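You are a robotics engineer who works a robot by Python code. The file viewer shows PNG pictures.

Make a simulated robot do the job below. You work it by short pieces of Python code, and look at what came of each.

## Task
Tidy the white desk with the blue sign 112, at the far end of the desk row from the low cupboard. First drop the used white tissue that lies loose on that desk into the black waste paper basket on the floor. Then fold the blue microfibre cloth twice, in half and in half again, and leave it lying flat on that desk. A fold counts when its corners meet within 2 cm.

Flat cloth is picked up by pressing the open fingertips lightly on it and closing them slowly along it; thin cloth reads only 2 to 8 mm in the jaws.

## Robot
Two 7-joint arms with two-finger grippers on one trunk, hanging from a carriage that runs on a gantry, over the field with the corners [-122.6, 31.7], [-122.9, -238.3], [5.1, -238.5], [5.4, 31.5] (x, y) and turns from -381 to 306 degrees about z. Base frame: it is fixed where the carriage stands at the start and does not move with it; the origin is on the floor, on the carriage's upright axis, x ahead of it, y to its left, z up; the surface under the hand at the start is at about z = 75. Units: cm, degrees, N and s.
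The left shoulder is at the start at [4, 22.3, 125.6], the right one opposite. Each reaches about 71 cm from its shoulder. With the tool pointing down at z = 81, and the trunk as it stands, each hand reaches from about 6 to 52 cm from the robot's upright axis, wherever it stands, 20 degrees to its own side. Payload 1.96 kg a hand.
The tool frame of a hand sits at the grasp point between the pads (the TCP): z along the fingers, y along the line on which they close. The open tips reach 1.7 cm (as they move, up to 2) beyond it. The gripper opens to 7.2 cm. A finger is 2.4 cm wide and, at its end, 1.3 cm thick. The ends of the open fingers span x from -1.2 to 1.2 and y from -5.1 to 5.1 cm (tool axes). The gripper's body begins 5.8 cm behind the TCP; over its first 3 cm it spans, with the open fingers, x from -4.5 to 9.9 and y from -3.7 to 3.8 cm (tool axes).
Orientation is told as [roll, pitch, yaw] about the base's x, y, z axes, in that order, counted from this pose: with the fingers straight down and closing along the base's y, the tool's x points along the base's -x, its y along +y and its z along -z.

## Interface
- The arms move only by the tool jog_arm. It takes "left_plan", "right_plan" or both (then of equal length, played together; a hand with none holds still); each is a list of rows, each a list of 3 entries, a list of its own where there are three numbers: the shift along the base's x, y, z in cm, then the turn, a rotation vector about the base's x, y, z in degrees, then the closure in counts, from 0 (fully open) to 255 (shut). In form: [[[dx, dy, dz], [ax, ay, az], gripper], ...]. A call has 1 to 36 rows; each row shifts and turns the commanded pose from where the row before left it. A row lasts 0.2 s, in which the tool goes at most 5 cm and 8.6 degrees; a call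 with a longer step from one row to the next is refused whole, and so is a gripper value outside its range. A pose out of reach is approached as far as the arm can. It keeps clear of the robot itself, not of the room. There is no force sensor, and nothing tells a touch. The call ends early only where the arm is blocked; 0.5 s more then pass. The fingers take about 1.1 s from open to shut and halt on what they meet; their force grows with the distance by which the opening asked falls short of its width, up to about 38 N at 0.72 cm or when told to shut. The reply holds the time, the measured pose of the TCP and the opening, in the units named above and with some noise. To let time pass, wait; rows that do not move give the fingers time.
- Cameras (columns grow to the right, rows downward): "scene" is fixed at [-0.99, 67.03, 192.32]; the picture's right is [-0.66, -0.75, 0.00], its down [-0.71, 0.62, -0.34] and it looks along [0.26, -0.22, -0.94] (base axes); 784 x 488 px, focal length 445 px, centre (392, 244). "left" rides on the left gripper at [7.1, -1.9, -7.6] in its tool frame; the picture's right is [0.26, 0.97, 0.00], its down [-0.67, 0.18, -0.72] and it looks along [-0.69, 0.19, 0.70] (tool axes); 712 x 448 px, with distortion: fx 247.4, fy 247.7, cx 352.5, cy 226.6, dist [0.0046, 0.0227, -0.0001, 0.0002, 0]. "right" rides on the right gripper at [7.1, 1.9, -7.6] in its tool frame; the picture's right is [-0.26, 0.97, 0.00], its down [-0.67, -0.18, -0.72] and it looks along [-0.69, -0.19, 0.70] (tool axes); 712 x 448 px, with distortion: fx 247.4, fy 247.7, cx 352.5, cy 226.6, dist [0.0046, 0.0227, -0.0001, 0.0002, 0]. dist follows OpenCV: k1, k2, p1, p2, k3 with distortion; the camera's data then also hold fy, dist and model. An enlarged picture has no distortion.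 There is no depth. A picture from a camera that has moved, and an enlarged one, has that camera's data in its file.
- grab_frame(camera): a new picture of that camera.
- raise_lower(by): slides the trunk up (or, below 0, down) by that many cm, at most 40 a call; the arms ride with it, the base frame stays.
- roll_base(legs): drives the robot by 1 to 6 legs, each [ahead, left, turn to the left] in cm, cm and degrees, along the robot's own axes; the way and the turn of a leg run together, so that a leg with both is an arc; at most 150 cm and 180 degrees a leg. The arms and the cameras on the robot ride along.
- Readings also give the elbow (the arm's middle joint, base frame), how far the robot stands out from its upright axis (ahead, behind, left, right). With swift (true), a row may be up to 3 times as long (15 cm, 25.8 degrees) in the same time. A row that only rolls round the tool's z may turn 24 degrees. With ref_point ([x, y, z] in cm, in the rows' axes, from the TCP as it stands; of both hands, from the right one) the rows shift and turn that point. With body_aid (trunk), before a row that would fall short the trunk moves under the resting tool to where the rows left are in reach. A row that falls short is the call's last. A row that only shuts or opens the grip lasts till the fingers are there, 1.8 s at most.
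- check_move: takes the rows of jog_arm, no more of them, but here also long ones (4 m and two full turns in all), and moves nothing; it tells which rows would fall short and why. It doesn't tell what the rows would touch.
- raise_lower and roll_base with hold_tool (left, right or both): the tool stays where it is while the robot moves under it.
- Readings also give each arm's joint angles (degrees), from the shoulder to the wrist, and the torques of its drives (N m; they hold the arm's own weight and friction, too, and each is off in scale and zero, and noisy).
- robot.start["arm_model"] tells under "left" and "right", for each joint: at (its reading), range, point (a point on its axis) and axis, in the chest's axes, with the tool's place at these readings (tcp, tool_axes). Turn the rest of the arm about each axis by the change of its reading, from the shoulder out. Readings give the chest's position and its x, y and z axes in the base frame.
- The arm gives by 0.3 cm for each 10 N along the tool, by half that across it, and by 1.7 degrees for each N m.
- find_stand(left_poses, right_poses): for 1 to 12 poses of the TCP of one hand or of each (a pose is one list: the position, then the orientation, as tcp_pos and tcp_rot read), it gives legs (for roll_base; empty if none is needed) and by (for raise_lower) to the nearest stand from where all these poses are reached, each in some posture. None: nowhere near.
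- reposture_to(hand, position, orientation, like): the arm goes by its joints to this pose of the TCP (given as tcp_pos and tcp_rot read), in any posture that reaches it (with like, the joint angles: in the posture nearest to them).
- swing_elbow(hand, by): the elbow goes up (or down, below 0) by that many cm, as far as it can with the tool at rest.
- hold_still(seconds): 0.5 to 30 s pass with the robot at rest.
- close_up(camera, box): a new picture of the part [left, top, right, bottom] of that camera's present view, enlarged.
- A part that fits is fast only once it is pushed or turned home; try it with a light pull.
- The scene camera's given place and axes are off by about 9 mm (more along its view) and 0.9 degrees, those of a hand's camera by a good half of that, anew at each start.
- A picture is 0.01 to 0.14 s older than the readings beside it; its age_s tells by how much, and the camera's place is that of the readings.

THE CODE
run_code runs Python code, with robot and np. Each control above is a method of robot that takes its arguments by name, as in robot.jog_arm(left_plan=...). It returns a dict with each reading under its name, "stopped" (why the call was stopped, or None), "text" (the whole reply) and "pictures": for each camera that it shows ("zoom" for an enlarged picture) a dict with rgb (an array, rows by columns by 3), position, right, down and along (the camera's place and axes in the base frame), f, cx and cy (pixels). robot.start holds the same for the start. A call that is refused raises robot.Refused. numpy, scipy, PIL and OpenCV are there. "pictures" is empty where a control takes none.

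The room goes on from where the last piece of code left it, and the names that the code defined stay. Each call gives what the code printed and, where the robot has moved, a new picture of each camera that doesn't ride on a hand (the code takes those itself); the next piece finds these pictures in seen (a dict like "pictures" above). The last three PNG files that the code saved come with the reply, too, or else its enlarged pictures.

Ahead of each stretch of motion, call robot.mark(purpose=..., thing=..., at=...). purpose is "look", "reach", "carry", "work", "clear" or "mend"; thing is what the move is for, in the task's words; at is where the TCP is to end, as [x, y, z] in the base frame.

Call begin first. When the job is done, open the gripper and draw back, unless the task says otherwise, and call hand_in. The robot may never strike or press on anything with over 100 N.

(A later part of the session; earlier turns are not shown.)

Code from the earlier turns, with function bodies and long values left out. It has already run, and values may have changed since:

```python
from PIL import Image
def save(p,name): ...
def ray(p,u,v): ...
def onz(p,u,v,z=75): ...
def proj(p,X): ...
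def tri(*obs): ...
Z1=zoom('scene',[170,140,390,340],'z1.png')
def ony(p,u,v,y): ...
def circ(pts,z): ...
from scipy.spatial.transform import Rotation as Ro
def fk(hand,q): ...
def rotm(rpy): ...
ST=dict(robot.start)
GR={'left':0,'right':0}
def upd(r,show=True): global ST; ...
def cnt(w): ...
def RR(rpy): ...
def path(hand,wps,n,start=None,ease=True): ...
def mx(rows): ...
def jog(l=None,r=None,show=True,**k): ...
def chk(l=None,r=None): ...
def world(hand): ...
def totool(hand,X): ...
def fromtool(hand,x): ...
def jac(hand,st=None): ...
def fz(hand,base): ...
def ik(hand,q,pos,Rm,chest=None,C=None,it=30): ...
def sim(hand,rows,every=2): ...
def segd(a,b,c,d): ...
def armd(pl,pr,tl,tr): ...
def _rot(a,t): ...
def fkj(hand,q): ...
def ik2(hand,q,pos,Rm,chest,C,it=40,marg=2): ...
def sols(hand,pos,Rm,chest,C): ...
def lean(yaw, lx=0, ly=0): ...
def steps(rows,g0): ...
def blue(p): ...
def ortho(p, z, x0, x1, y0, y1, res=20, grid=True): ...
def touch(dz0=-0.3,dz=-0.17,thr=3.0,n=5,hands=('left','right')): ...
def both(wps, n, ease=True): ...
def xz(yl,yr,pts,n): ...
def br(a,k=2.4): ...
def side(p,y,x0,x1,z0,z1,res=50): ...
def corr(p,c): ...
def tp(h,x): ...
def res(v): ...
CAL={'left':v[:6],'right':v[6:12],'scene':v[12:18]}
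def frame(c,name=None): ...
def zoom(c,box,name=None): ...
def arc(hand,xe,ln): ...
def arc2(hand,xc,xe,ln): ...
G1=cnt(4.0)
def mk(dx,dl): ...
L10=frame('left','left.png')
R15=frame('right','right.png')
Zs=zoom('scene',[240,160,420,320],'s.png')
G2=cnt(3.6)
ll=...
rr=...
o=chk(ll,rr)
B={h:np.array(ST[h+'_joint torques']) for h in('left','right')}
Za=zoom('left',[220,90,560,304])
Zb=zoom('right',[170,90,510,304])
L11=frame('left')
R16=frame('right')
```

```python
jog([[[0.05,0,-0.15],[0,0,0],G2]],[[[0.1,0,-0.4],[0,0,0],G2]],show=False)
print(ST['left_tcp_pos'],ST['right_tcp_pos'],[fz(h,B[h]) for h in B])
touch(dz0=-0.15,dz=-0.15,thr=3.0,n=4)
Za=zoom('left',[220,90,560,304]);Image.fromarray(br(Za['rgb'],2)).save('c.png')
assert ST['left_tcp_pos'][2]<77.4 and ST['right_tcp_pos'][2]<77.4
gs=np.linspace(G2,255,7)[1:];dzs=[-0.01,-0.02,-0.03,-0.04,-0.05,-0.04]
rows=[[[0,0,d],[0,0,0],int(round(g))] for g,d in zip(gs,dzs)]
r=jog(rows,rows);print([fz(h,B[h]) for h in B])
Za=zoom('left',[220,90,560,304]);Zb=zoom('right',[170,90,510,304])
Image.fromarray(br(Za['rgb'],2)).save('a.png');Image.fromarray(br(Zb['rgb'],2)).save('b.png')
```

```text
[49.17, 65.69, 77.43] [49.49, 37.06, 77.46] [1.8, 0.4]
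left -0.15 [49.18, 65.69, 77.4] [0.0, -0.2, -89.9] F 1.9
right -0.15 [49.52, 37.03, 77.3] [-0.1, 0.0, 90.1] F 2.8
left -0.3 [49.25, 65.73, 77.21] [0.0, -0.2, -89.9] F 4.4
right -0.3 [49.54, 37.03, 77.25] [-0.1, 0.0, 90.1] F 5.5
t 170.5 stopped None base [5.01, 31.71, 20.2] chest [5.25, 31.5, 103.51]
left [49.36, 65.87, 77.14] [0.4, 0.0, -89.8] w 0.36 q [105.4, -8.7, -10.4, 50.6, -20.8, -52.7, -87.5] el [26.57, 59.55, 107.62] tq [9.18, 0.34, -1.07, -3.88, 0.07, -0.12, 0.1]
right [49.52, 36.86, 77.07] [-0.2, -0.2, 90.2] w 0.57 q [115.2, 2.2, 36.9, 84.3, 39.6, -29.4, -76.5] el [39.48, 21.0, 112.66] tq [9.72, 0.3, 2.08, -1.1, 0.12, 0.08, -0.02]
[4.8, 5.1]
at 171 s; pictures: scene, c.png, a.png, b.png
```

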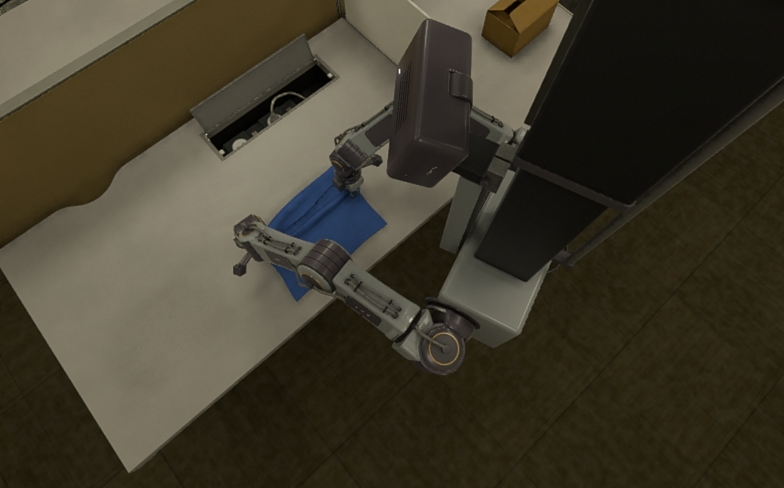

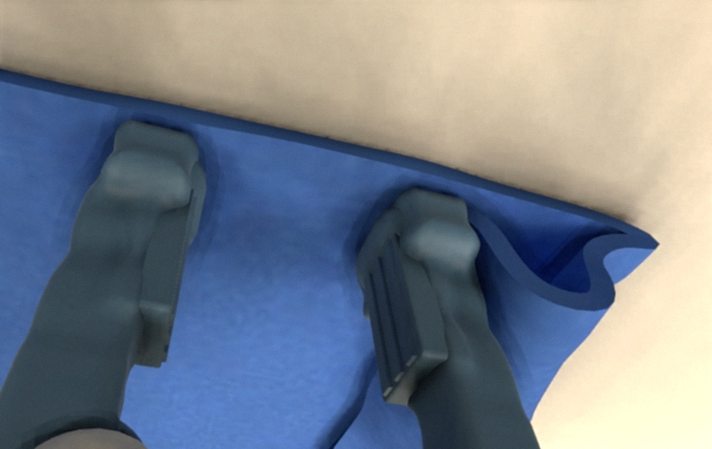

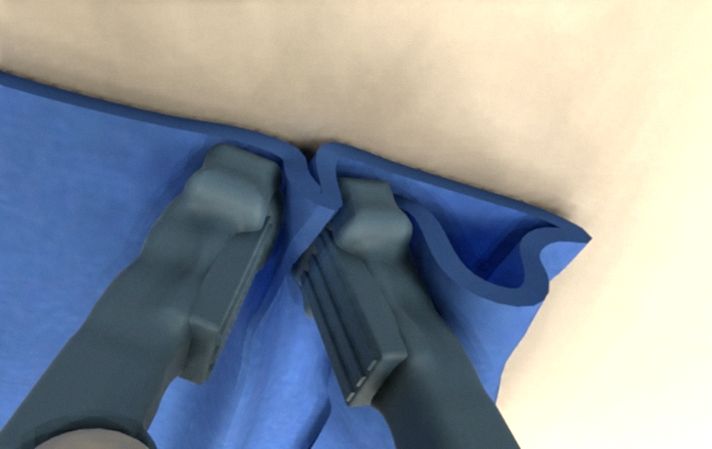

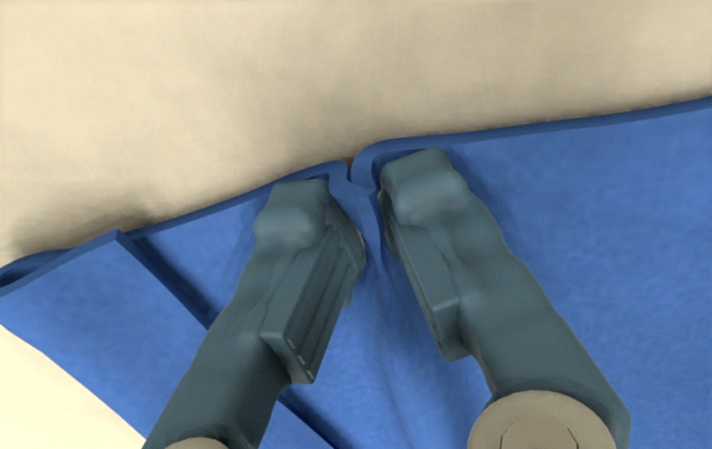

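```python
L12=frame('left');R17=frame('right');Zs2=zoom('scene',[240,160,420,320])
Image.fromarray(np.hstack([ortho(L12,75.3,30,62,58,72,22),ortho(R17,75.3,30,62,31,45,22),ortho(Zs2,75.3,30,62,31,72,22)])).save('o.png')
Zc=zoom('right',[300,140,390,230]);Image.fromarray(br(Zc['rgb'],2.2)).save('b.png')
print(onz(Zb,118,231,75.7))
```

```text
[55.4  35.74 75.7 ]
at 171 s; pictures: o.png, b.png
```

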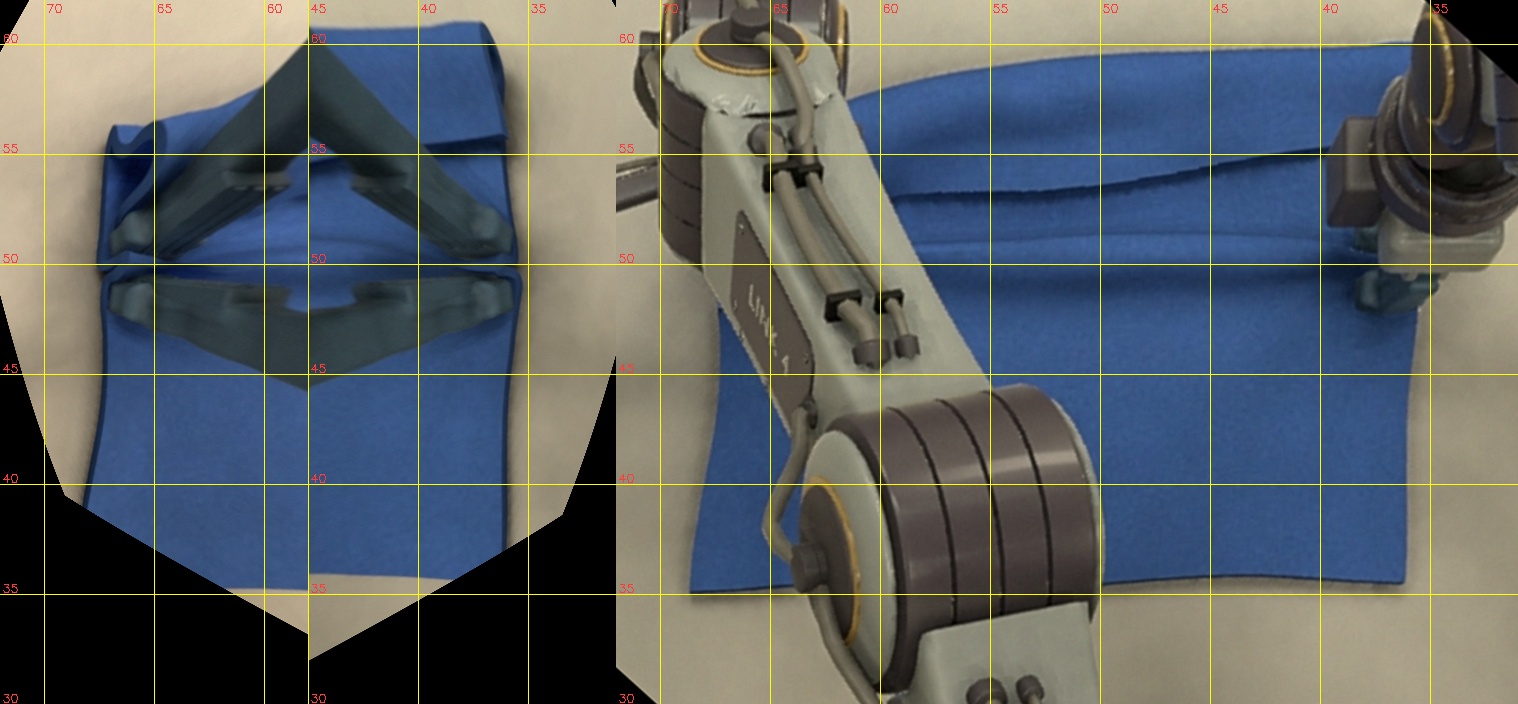

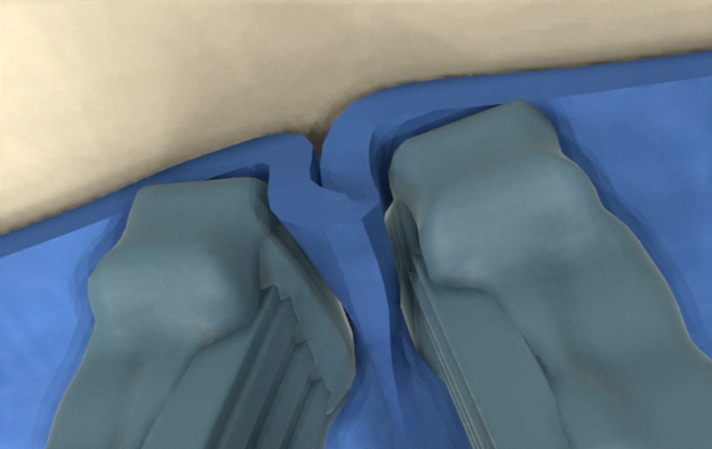

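```python
robot.mark(purpose='mend',thing='blue microfibre cloth',at=[50.1,37.0,77.1])
rr=[[[0,0,0.3],[0,0,0],cnt(1.0)],[[0.15,0.05,0.45],[0,0,0],cnt(1.4)],[[0.45,0.05,0.05],[0,0,0],cnt(2.6)],[[0.02,0,0],[0,0,0],cnt(2.6)],[[0,0,-0.35],[0,0,0],cnt(2.6)],[[0,0,-0.3],[0,0,0],cnt(2.6)]]
jog(r=rr);print(fz('right',B['right']))
Zb=zoom('right',[170,90,510,304]);Image.fromarray(br(Zb['rgb'],2)).save('b.png')
R18=frame('right');Zs3=zoom('scene',[240,160,420,320])
Image.fromarray(np.hstack([ortho(R18,75.3,30,62,31,45,22),ortho(Zs3,75.3,30,62,31,50,22)])).save('o.png')
```

```text
t 172.0 stopped None base [5.01, 31.71, 20.2] chest [5.25, 31.51, 103.53]
left [49.36, 65.87, 77.14] [0.4, 0.0, -89.8] w 0.36 q [105.4, -8.7, -10.4, 50.6, -20.8, -52.7, -87.5] el [26.57, 59.55, 107.62] tq [9.19, 0.53, -1.06, -4.47, 0.12, -0.14, 0.09]
right [50.35, 37.26, 77.33] [-0.2, -0.3, 90.3] w 2.59 q [114.9, 1.7, 36.2, 82.2, 39.3, -30.8, -77.3] el [39.41, 21.53, 112.59] tq [9.13, 0.36, 1.73, -1.14, 0.12, 0.27, 0.06]
6.4
at 172 s; pictures: scene, b.png, o.png
```

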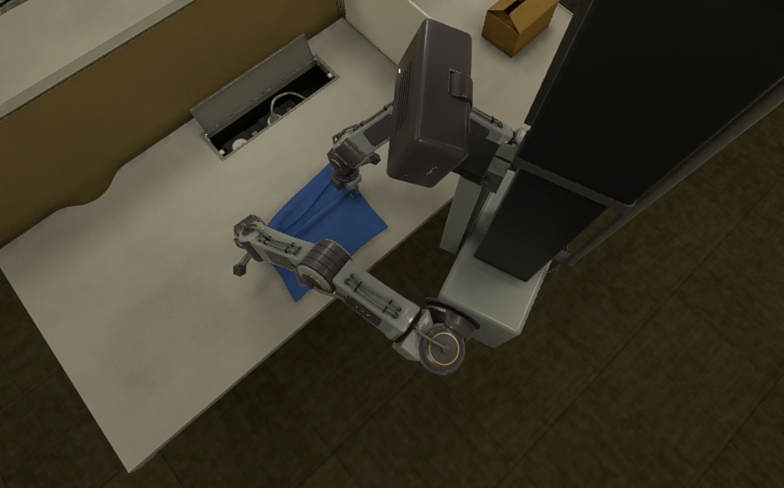

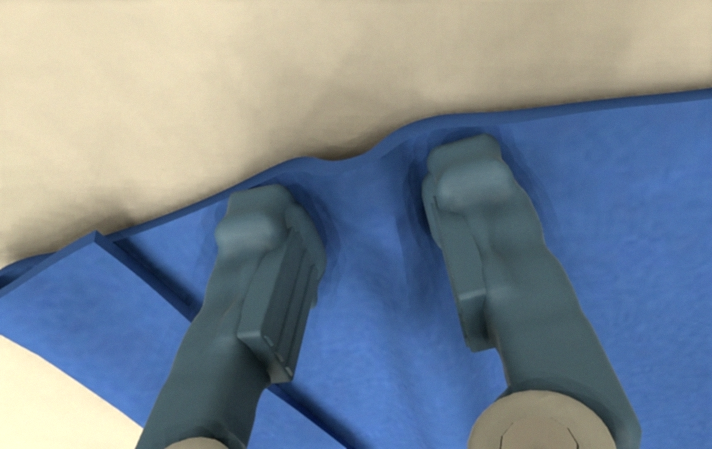

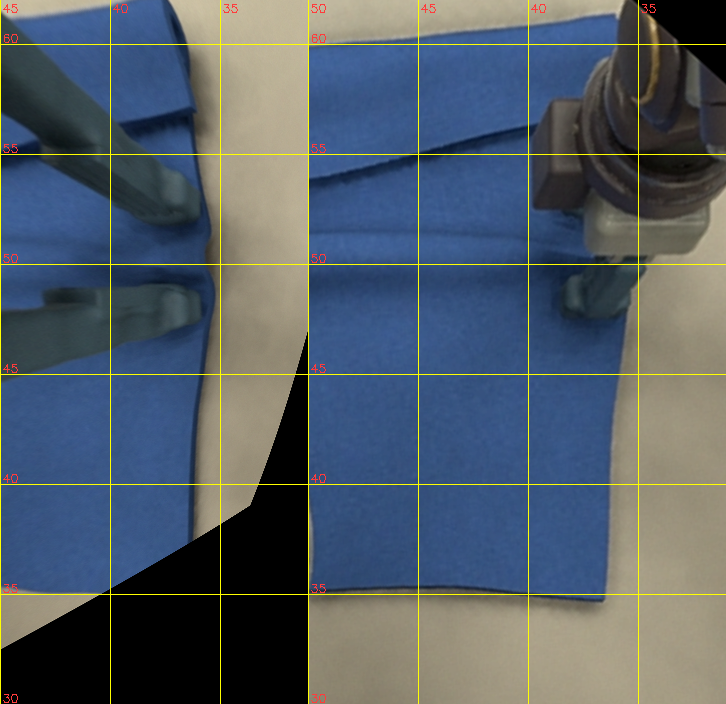

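```python
print(onz(Zb,97,232,75.7))
gs=np.linspace(GR['right'],255,6)[1:];dzs=[-0.02,-0.03,-0.04,-0.04,-0.03]
jog(r=[[[0,0,d],[0,0,0],int(round(g))] for g,d in zip(gs,dzs)]);print(fz('right',B['right']))
Zb=zoom('right',[170,90,510,304]);Image.fromarray(br(Zb['rgb'],2)).save('b.png')
R18=frame('right');Zs3=zoom('scene',[240,160,420,320])
Image.fromarray(np.hstack([ortho(R18,75.3,30,62,31,45,22),ortho(Zs3,75.3,30,62,31,50,22)])).save('o.png')
```

```text
[56.57 35.88 75.7 ]
t 188.1 stopped None base [5.01, 31.71, 20.2] chest [5.26, 31.51, 103.51]
left [49.36, 65.88, 77.14] [0.4, 0.0, -89.8] w 0.36 q [105.4, -8.7, -10.4, 50.7, -20.8, -52.7, -87.5] el [26.57, 59.55, 107.62] tq [9.37, 0.1, -1.25, -4.06, 0.08, -0.09, 0.14]
right [50.39, 37.26, 77.15] [-0.2, -0.2, 90.3] w 0.66 q [114.7, 1.5, 36.1, 81.9, 39.2, -30.9, -77.3] el [39.56, 21.49, 112.45] tq [9.31, 0.45, 1.83, -1.05, 0.1, -0.01, -0.01]
6.0
at 188 s; pictures: scene, b.png, o.png
```

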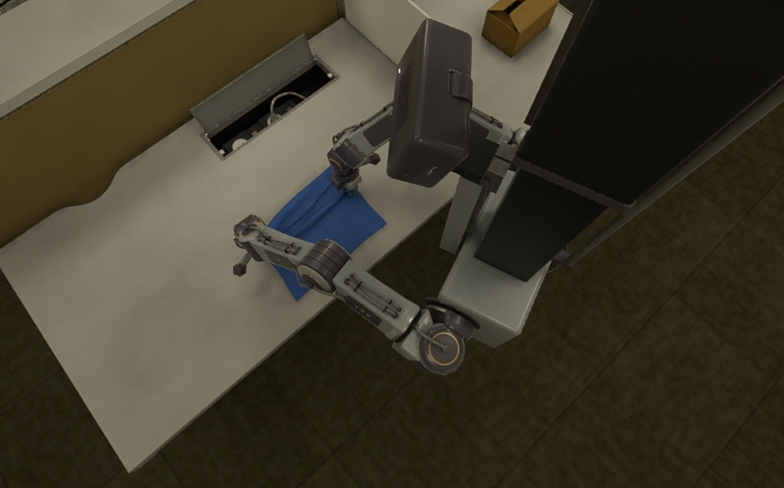

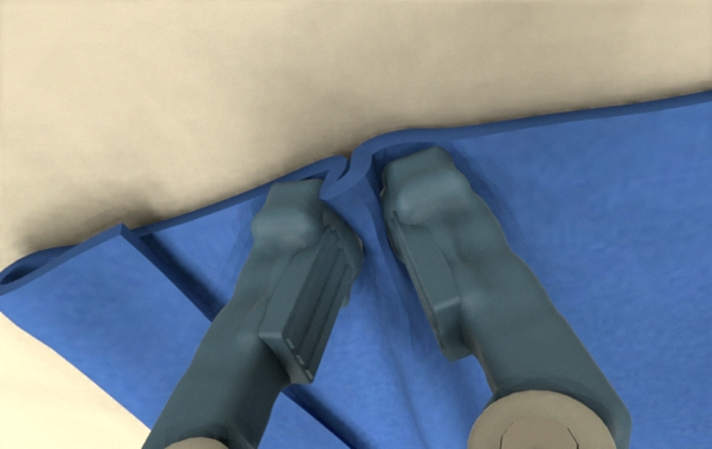

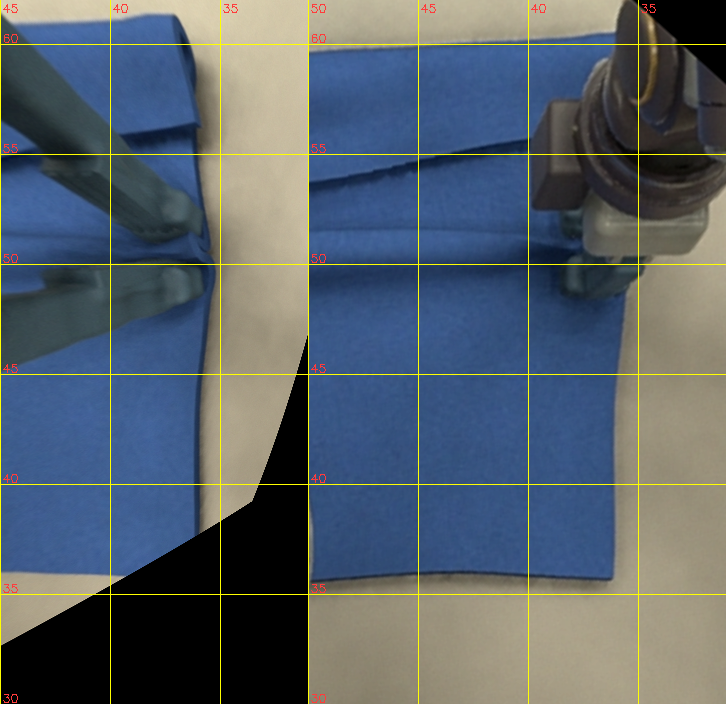

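```python
robot.mark(purpose='work',thing='blue microfibre cloth',at=[50.8,37.2,93.2])
ll=path('left',[([49.6,65.8,83],[0,0,-90],255),([50.8,65.8,92.9],None,None)],11)
rr=path('right',[([50.4,37.2,83],[0,0,90],255),([50.8,37.2,93.2],None,None)],11)
o=chk(ll,rr);assert 'short' not in o['text']
jog(ll,rr)
Za=zoom('left',[250,30,490,240]);Zb=zoom('right',[220,30,460,240]);Zs=zoom('scene',[240,150,420,310],'s.png')
Image.fromarray(br(Za['rgb'],1.8)).save('a.png');Image.fromarray(br(Zb['rgb'],1.8)).save('b.png')
```

```text
L step (np.float64(1.98), np.float64(0.15))
R step (np.float64(2.01), np.float64(0.14))
every row is in reach
t 190.9 stopped None base [5.01, 31.71, 20.2] chest [5.07, 31.56, 103.61]
left [50.75, 65.63, 92.72] [-0.5, 0.0, -89.9] w 0.36 q [119.0, -5.3, -3.4, 42.4, -23.0, -76.0, -84.7] el [24.74, 59.82, 113.93] tq [10.87, 0.88, -0.35, -6.49, 0.08, -0.03, 0.04]
right [50.71, 36.99, 92.79] [0.1, 0.2, 89.7] w 0.63 q [135.5, 1.5, 38.0, 80.6, 47.3, -52.5, -81.8] el [34.99, 19.45, 120.69] tq [10.68, 1.14, 2.67, -2.83, 0.13, 0.03, 0.03]
at 193 s; pictures: scene, s.png, a.png, b.png
```

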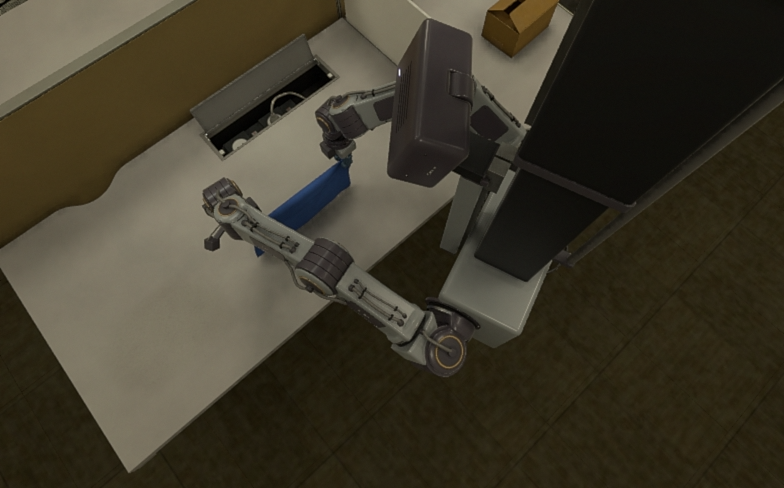

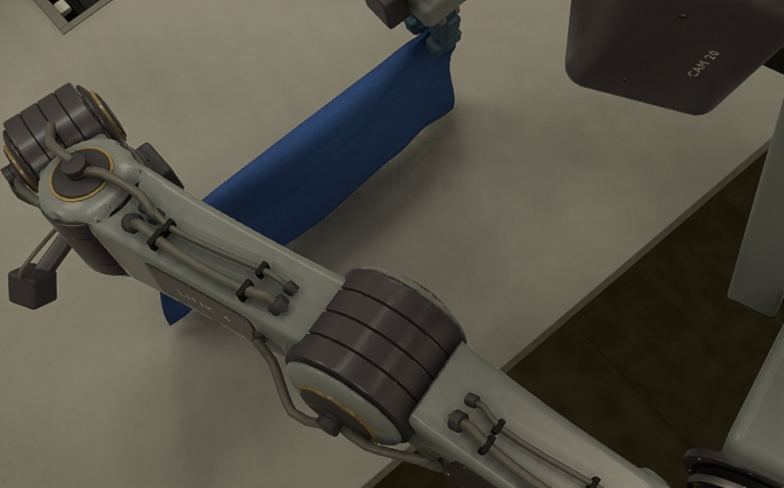

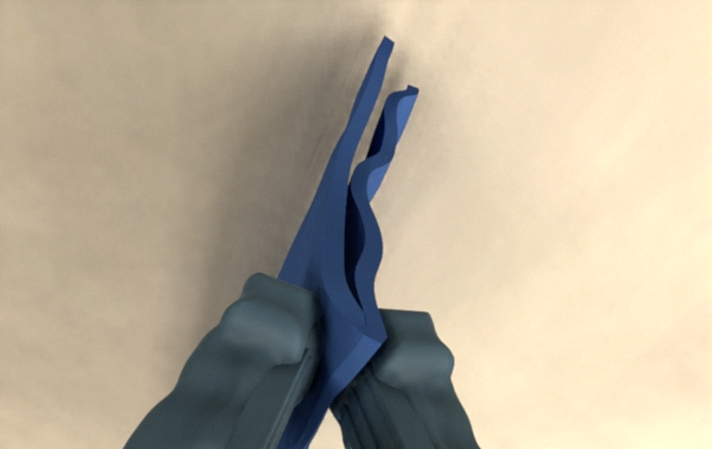

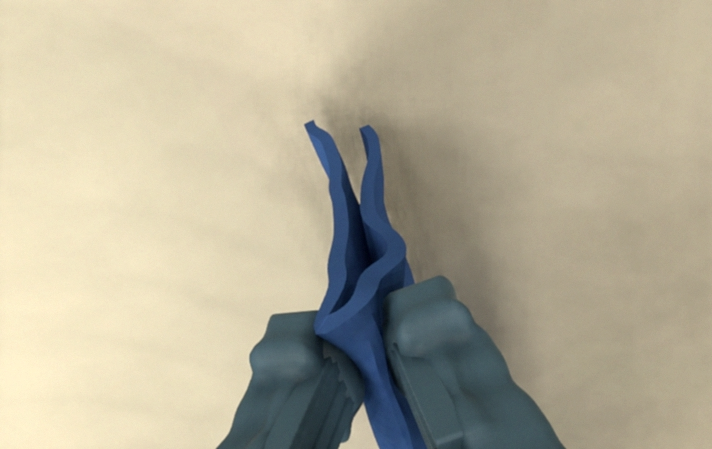

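```python
print('L',onz(Za,388,38,76.3),onz(Za,412,88,76.3),'R',onz(Zb,365,127,76.1),onz(Zb,310,122,76.1))
def lay(hand,y,ln):
    yaw=-90 if hand=='left' else 90
    pts=[(50.3,91.3,0),(46,89.7,0.1),(41.5,85.9,0.4),(37.3,81.3,0.75),(34.7-1.35*np.sin(np.radians(-ln)),78.2,1)]
    return path(hand,[([x,y,z],lean(yaw,ln*f),None) for x,z,f in pts],17)
for ln in (-35,-28,-20,-12):
    ll=lay('left',65.8,ln);rr=lay('right',37.1,ln);print(ln);o=chk(ll,rr)
```

```text
L [52.14 68.72 76.3 ] [53.58 67.47 76.3 ] R [51.26 36.69 76.1 ] [53.42 35.9  76.1 ]
-35
L step (np.float64(1.88), np.float64(3.0))
R step (np.float64(1.89), np.float64(3.0))
every row is in reach
-28
L step (np.float64(1.81), np.float64(2.55))
R step (np.float64(1.83), np.float64(2.56))
every row is in reach
-20
L step (np.float64(1.8), np.float64(1.85))
R step (np.float64(1.83), np.float64(1.85))
every row is in reach
-12
L step (np.float64(1.79), np.float64(1.14))
R step (np.float64(1.82), np.float64(1.14))
every row is in reach
at 197 s; pictures: scene
```

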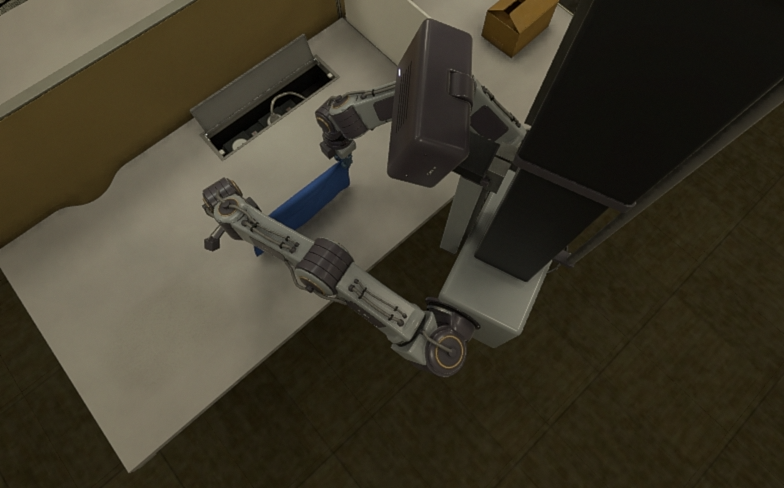

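```python
def lay2(hand,y,pts,n,ln=-35):
    yaw=-90 if hand=='left' else 90
    return path(hand,[([x,y,z],lean(yaw,ln*f),None) for x,z,f in pts],n)
p1=[(50.3,91.3,0),(46,89.7,0.1),(41.3,85.9,0.4)]
robot.mark(purpose='work',thing='blue microfibre cloth',at=[33.9,37.1,78.2])
jog(lay2('left',65.8,p1,10),lay2('right',37.1,p1,10))
L13=frame('left');R19=frame('right');Zs=zoom('scene',[240,160,420,320],'s.png')
Za=zoom('left',[300,60,560,260]);Zb=zoom('right',[150,60,410,260])
Image.fromarray(br(Za['rgb'],1.8)).save('a.png');Image.fromarray(br(Zb['rgb'],1.8)).save('b.png')
```

```text
t 200.1 stopped None base [5.01, 31.71, 20.2] chest [5.07, 31.58, 103.6]
left [41.29, 65.72, 85.73] [14.1, 0.1, -90.2] w 0.36 q [140.0, -10.6, -11.3, 101.7, -22.2, -23.9, -98.7] el [20.14, 56.13, 121.67] tq [8.93, 1.23, -1.52, -4.85, 0.07, 0.21, 0.05]
right [41.15, 37.26, 86.06] [-14.2, 0.0, 90.2] w 0.52 q [136.0, 2.9, 51.8, 115.5, 49.5, -17.0, -54.1] el [34.51, 19.55, 121.38] tq [8.79, 1.82, 3.5, -1.56, 0.37, 0.14, 0.03]
at 202 s; pictures: scene, s.png, a.png, b.png
```

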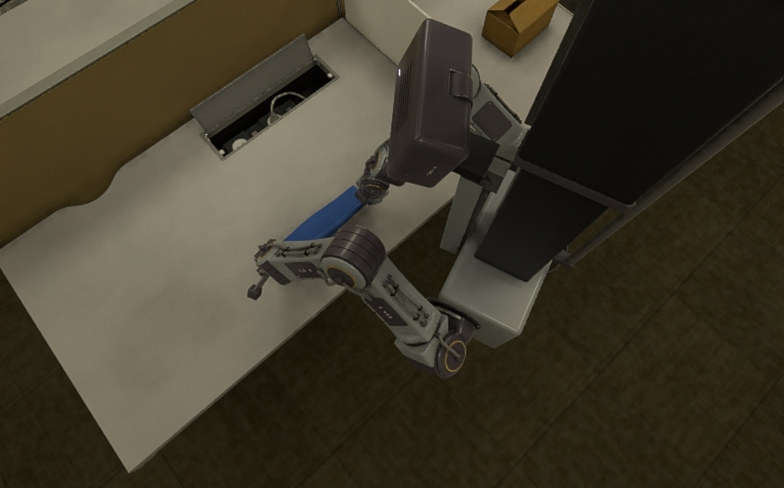

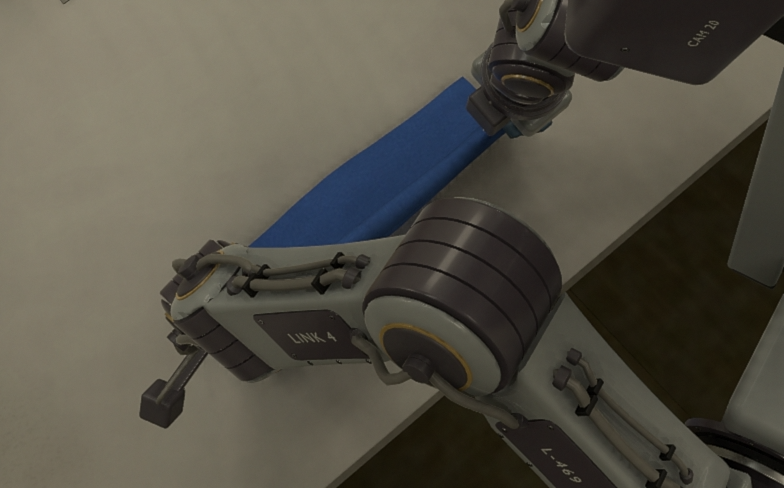

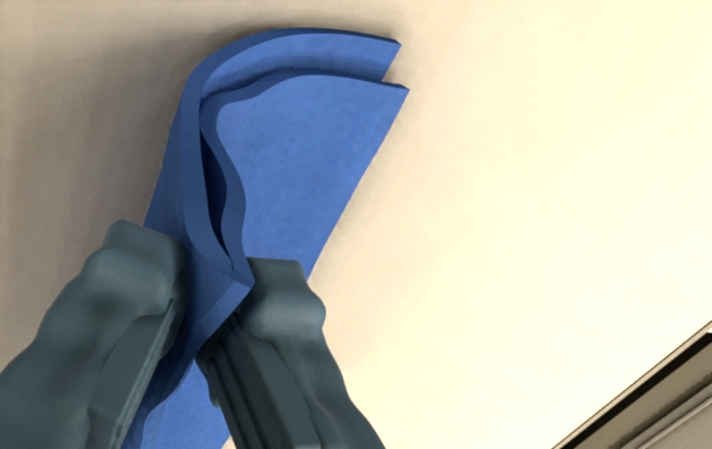

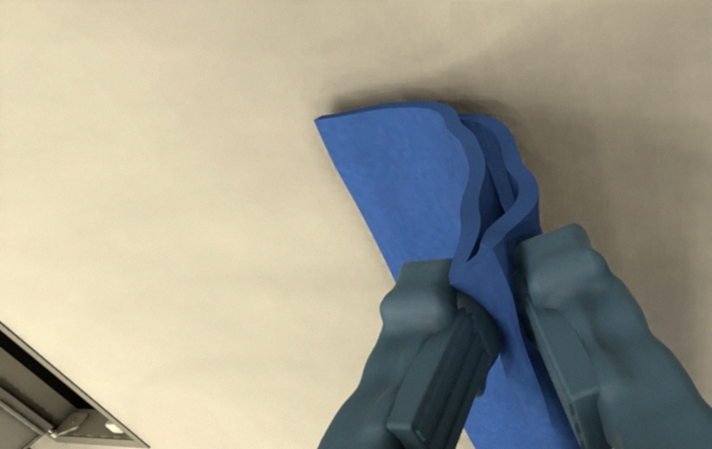

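```python
print('L bottom',onz(Za,401,44,75.3),'top',onz(Za,410,90,75.55),'R top',onz(Zb,315,121,75.4))
Image.fromarray(np.hstack([ortho(L13,75.4,38,56,50,72,24),ortho(R19,75.4,38,56,31,53,24)])).save('o.png')
Zc=zoom('right',[250,80,350,150]);Image.fromarray(br(Zc['rgb'],1.9)).save('b.png')
```

```text
L bottom [50.2  68.86 75.3 ] top [51.16 67.74 75.55] R top [51.03 35.67 75.4 ]
at 202 s; pictures: o.png, b.png
```

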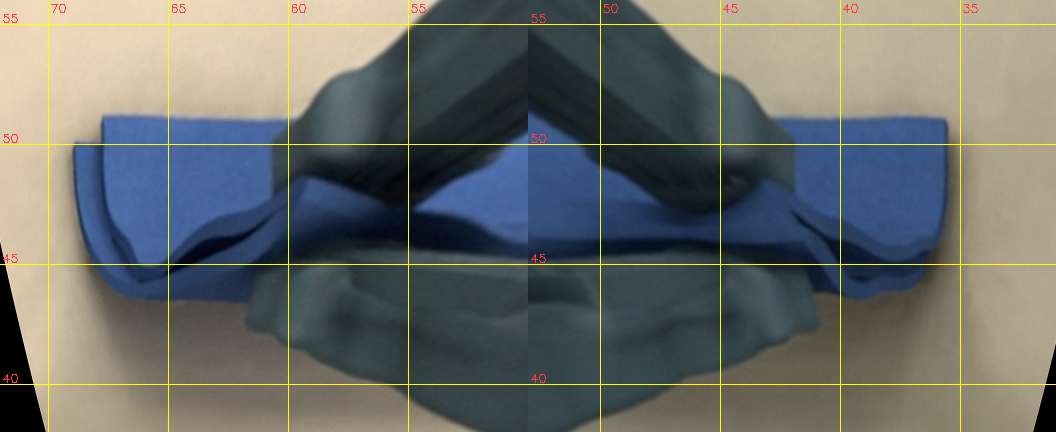

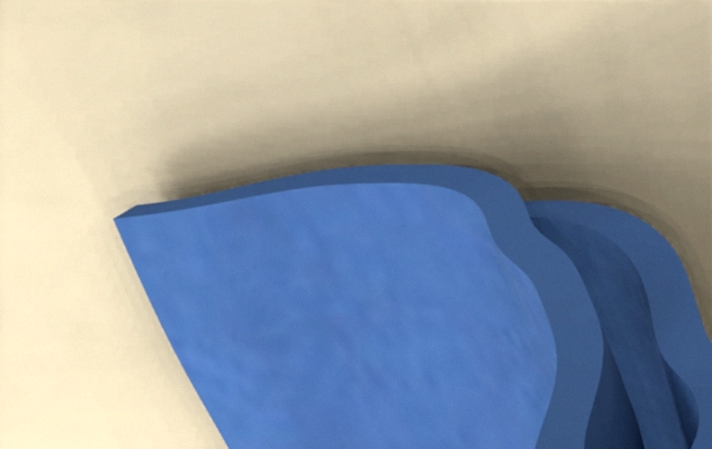

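```python
Z1c=corr(Z1,CAL['scene']);im=ortho(Z1c,75.25,34,74,42,82,20,grid=False)
a=im.astype(float);m=(a[...,2]>a[...,0]*1.3)
res_=20
for x in np.arange(38.5,70,2.6):
    row=np.where(m[int((74-x)*res_)])[0];print('x %.1f  left %.2f right %.2f'%(x,82-row.min()/res_,82-row.max()/res_))
for y in np.arange(46.5,78,3.4):
    col=np.where(m[:,int((82-y)*res_)])[0];print('y %.1f  far %.2f near %.2f'%(y,74-col.min()/res_,74-col.max()/res_))
Image.fromarray(ortho(Z1c,75.25,34,74,42,82,20)).save('o.png')
```

```text
x 38.5  left 77.65 right 45.25
x 41.1  left 77.55 right 45.25
x 43.7  left 77.30 right 45.40
x 46.3  left 77.05 right 45.45
x 48.9  left 77.10 right 45.30
x 51.5  left 77.20 right 45.00
x 54.1  left 77.20 right 44.80
x 56.7  left 77.10 right 44.95
x 59.3  left 77.00 right 45.25
x 61.9  left 77.25 right 45.60
x 64.5  left 77.70 right 45.80
x 67.1  left 78.15 right 45.85
x 69.7  left 78.40 right 46.10
y 46.5  far 70.20 near 37.80
y 49.9  far 69.75 near 37.80
y 53.3  far 69.30 near 37.65
y 56.7  far 69.25 near 37.30
y 60.1  far 69.40 near 37.10
y 63.5  far 69.50 near 37.25
y 66.9  far 69.45 near 37.60
y 70.3  far 69.35 near 37.80
y 73.7  far 69.55 near 37.75
y 77.1  far 69.85 near 37.60
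at 202 s; pictures: o.png
```

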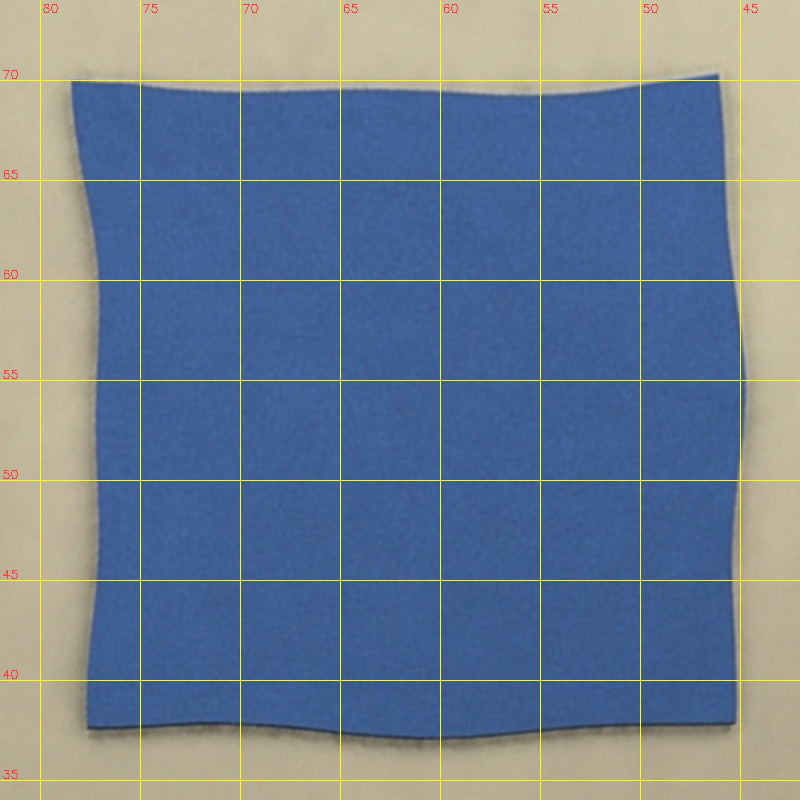

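```python
def lay3(hand,y,pts,n):
    yaw=-90 if hand=='left' else 90
    return path(hand,[([x,y,z],lean(yaw,l),None) for x,z,l in pts],n)
p2=[(35,90.6,-8),(27.5,92.6,0),(25.6,89.5,0),(25.8,84,0),(27.8,80,3),(32,78.6,6),(38,78.4,9)]
ll,rr=lay3('left',65.8,p2,24),lay3('right',37.1,p2,24)
o=chk(ll,rr);assert 'short' not in o['text']
robot.mark(purpose='work',thing='blue microfibre cloth',at=[48.2,37.1,78.2])
jog(ll,rr)
L14=frame('left','left.png');R20=frame('right','right.png');Zs=zoom('scene',[260,180,440,340],'s.png')
```

```text
L step (np.float64(2.11), np.float64(1.95))
R step (np.float64(2.08), np.float64(1.94))
every row is in reach
t 207.1 stopped None base [5.01, 31.71, 20.2] chest [5.08, 31.53, 103.72]
left [37.92, 65.84, 78.48] [-8.5, -0.2, -90.0] w 0.36 q [124.1, -10.1, -9.4, 88.9, -15.3, -43.0, -98.4] el [24.24, 58.0, 115.79] tq [9.49, 0.37, -1.87, -3.7, 0.23, -0.1, 0.08]
right [38.03, 36.95, 78.23] [9.0, -0.3, 90.1] w 0.52 q [120.7, 5.2, 45.0, 107.1, 37.5, -26.3, -60.7] el [38.76, 19.9, 115.62] tq [9.5, 1.52, 4.12, -0.79, 0.12, -0.27, -0.03]
at 210 s; pictures: scene, left.png, right.png, s.png
```

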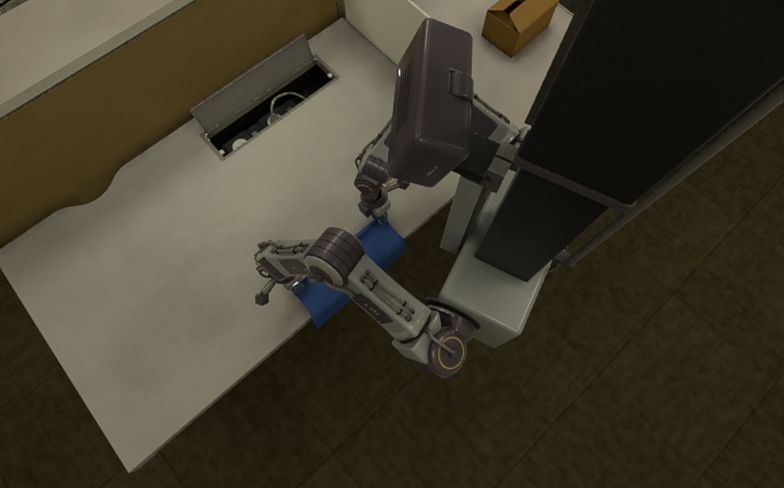

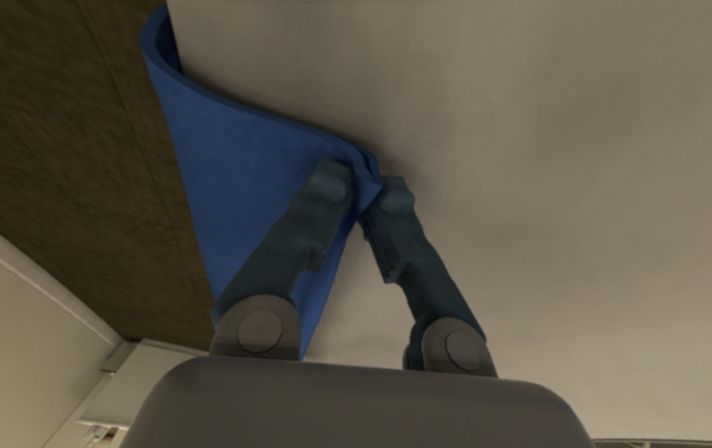

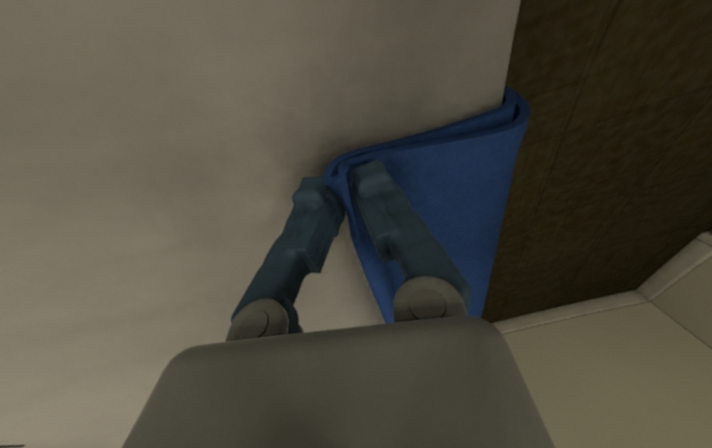

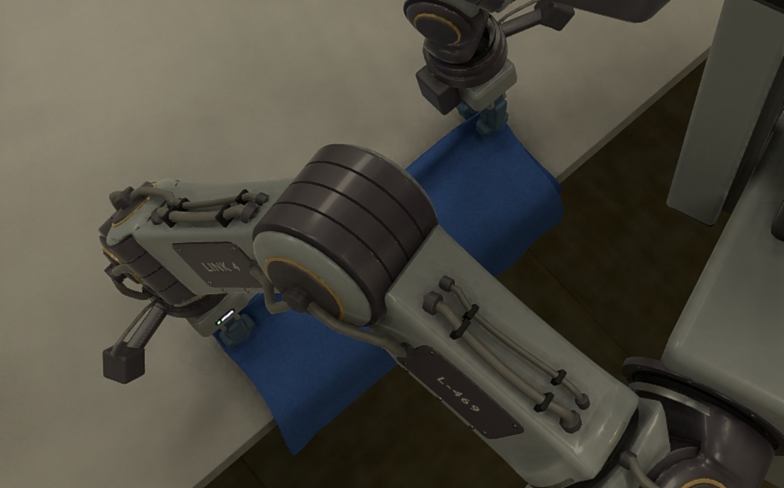

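```python
for l in (14,11,8):
    p3=[(48.2,78.0,l)];ll,rr=lay3('left',65.8,p3,9),lay3('right',37.1,[(48.3,78.0,20)],9)
    o=chk(ll,rr)
    if 'short' not in o['text']:break
assert 'short' not in o['text']
jog(ll,rr)
L15=frame('left','left.png');R21=frame('right','right.png');Zs=zoom('scene',[260,170,440,330],'s.png')
```

```text
L step (np.float64(1.72), np.float64(0.92))
R step (np.float64(1.71), np.float64(1.83))
every row is in reach
t 212.2 stopped None base [5.01, 31.71, 20.2] chest [5.06, 31.54, 103.73]
left [48.19, 65.72, 78.0] [-14.2, -0.1, -89.9] w 0.35 q [91.3, -6.7, -4.0, 21.4, -7.6, -83.6, -96.5] el [26.63, 60.14, 101.52] tq [11.05, -0.67, -0.75, -5.78, 0.02, -0.23, 0.06]
right [48.13, 37.28, 78.12] [20.0, 0.5, 90.1] w 0.52 q [111.2, -0.6, 31.3, 69.8, 33.5, -57.7, -79.2] el [39.68, 22.21, 110.82] tq [12.18, 0.45, 2.88, -1.42, 0.07, -0.38, 0.07]
at 212 s; pictures: scene, left.png, right.png, s.png
```

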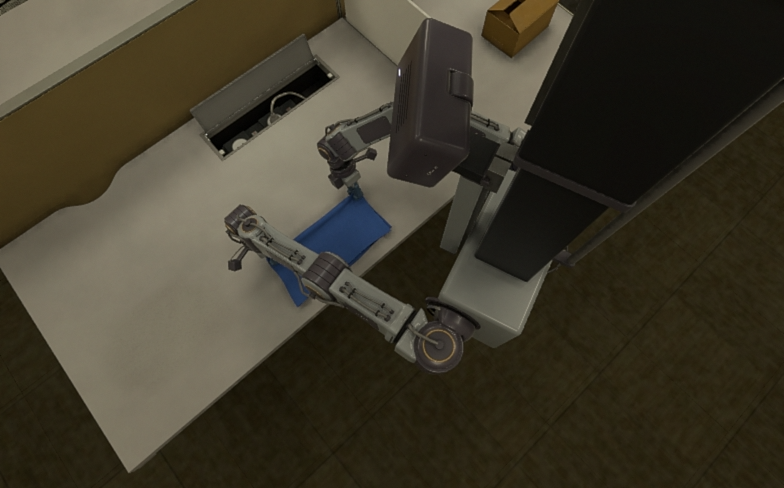

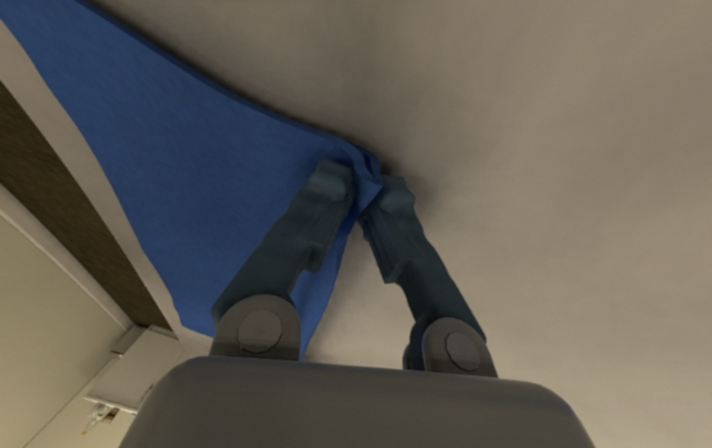

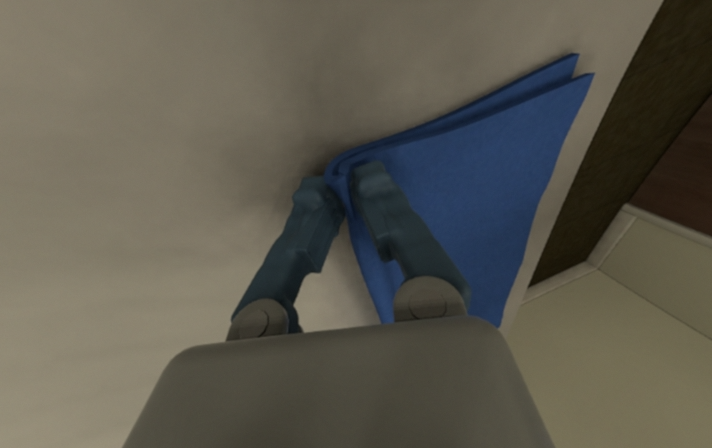

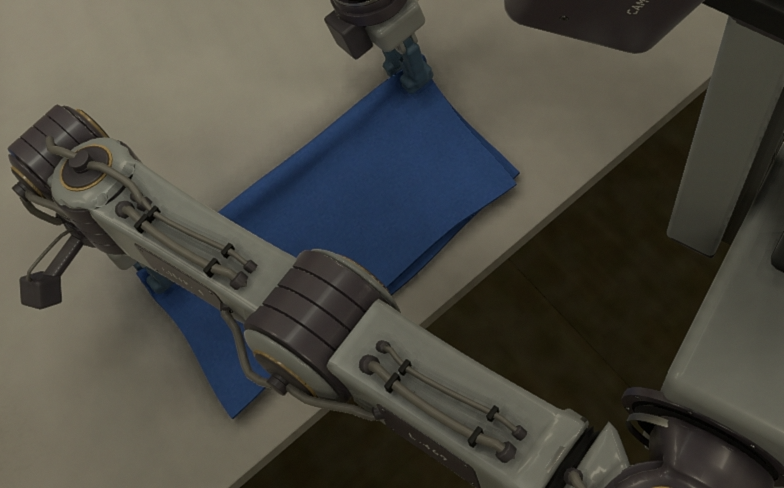

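```python
Zb=zoom('right',[520,35,620,110]);Zc=zoom('scene',[370,210,405,245]);Zd=zoom('scene',[285,285,320,320])
Image.fromarray(br(Zb['rgb'],1.9)).save('b.png')
Image.fromarray(br(np.hstack([Zd['rgb'],Zc['rgb']]),1.9)).save('a.png')
Image.fromarray(ortho(Zs,75.4,28,53,31,72,22)).save('o.png')
print('R bottom',onz(R21,579,55,75.3),'top',onz(R21,595,74,75.6))
```

```text
R bottom [33.91 36.   75.3 ] top [32.77 37.24 75.6 ]
at 212 s; pictures: b.png, a.png, o.png
```

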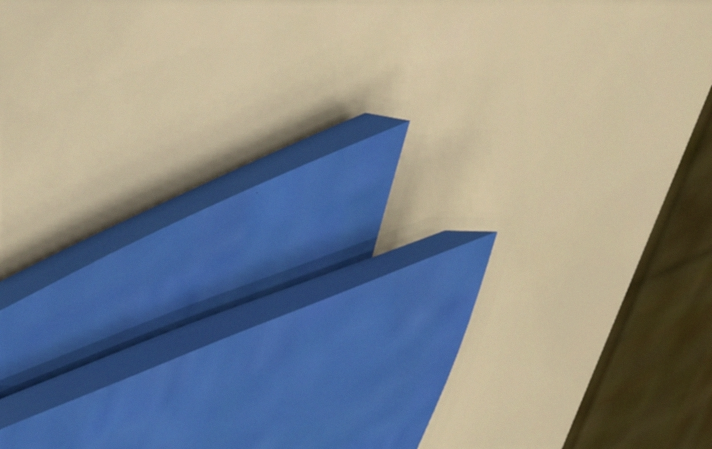

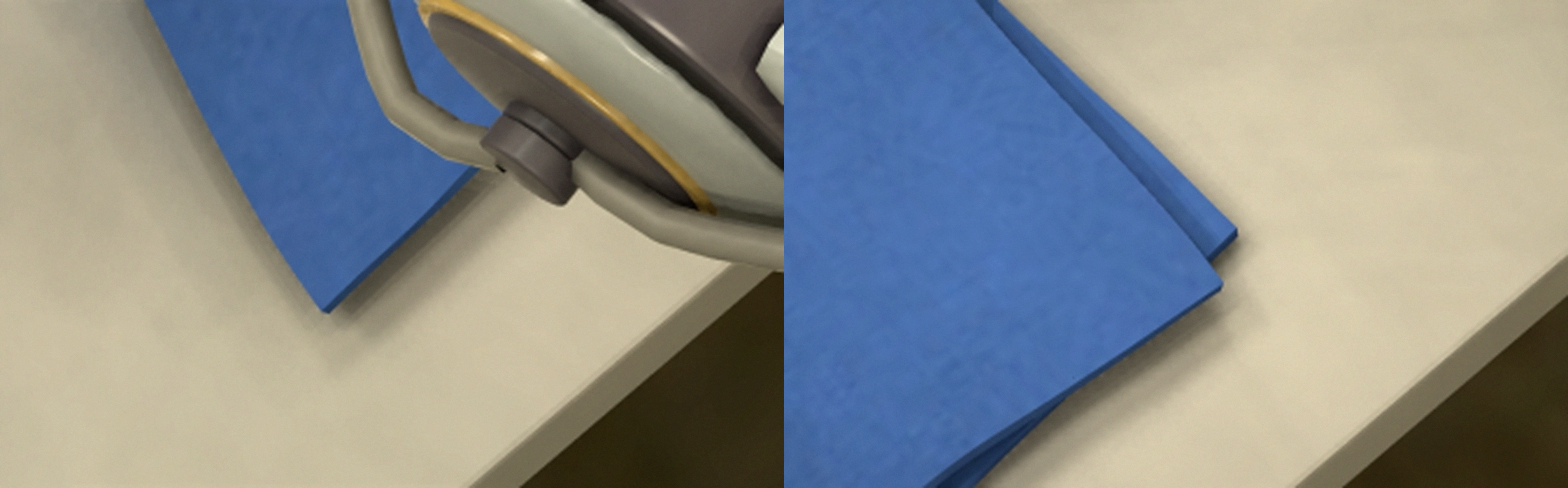

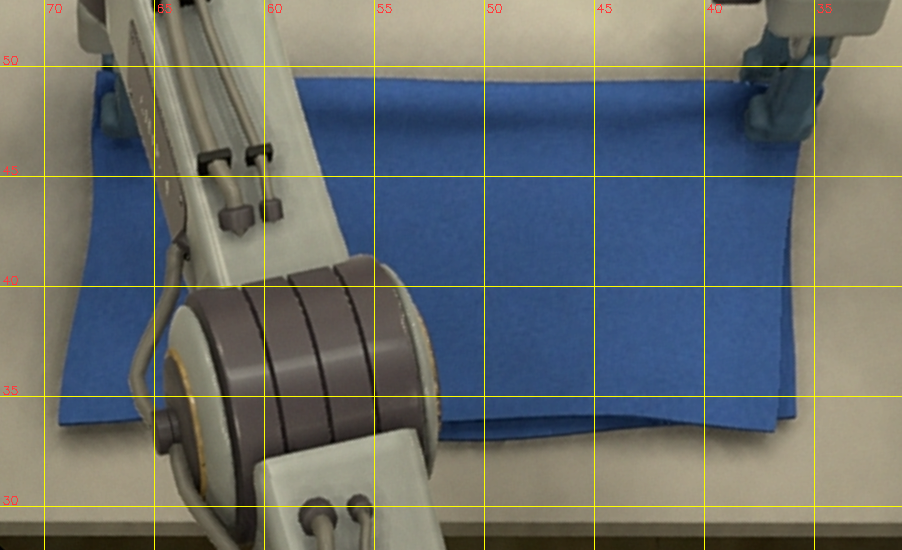

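```python
G3=cnt(4.8)
def rel(dx): return [[[dx*0.5,0,0.25],[0,0,0],cnt(1.6)],[[dx*0.5,0,0.6],[0,0,0],cnt(2.8)],[[0,0,1.2],[0,0,0],cnt(3.6)]]
def after(hand,rows):
    p=np.array(ST[hand+'_tcp_pos'],float);R_=RR(ST[hand+'_tcp_rot'])
    for r_ in rows:p=p+r_[0];R_=Ro.from_rotvec(r_[1],degrees=True)*R_
    return p,R_
l0,r0=rel(0),rel(1.0)
l1=path('left',[([45.5,65.3,83],lean(-75,8),None),([33,62,84],lean(0,-8),None)],14,start=after('left',l0))
r1=path('right',[([49.5,37,83],lean(105,12),None),([52,35.5,84],lean(160,0),None)],14,start=after('right',r0))
for r_ in l1+r1:r_[2]=G3
ll,rr=l0+l1,r0+r1
o=chk(ll,rr);assert 'short' not in o['text']
robot.mark(purpose='clear',thing='blue microfibre cloth',at=[52,35.5,84])
jog(ll,rr)
L16=frame('left','left.png');R22=frame('right','right.png');Zs=zoom('scene',[260,170,440,330],'s.png')
```

```text
L step (np.float64(1.6), np.float64(8.42))
R step (np.float64(1.2), np.float64(6.66))
every row is in reach
t 216.1 stopped None base [5.01, 31.71, 20.2] chest [5.23, 31.58, 103.69]
left [33.01, 62.12, 84.09] [-0.1, -7.8, 0.1] w 4.81 q [147.6, 6.9, 11.0, 122.0, 10.1, -18.9, -19.0] el [15.28, 61.91, 124.02] tq [6.54, -1.38, 0.78, -3.78, -0.02, 0.04, 0.13]
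right [52.14, 35.43, 84.02] [0.2, 0.0, 159.9] w 4.84 q [130.8, -4.7, 17.7, 86.0, 14.8, -44.6, -135.0] el [35.62, 22.25, 118.48] tq [11.34, 1.11, 0.67, -2.75, 0.2, -0.07, 0.07]
at 216 s; pictures: scene, left.png, right.png, s.png
```

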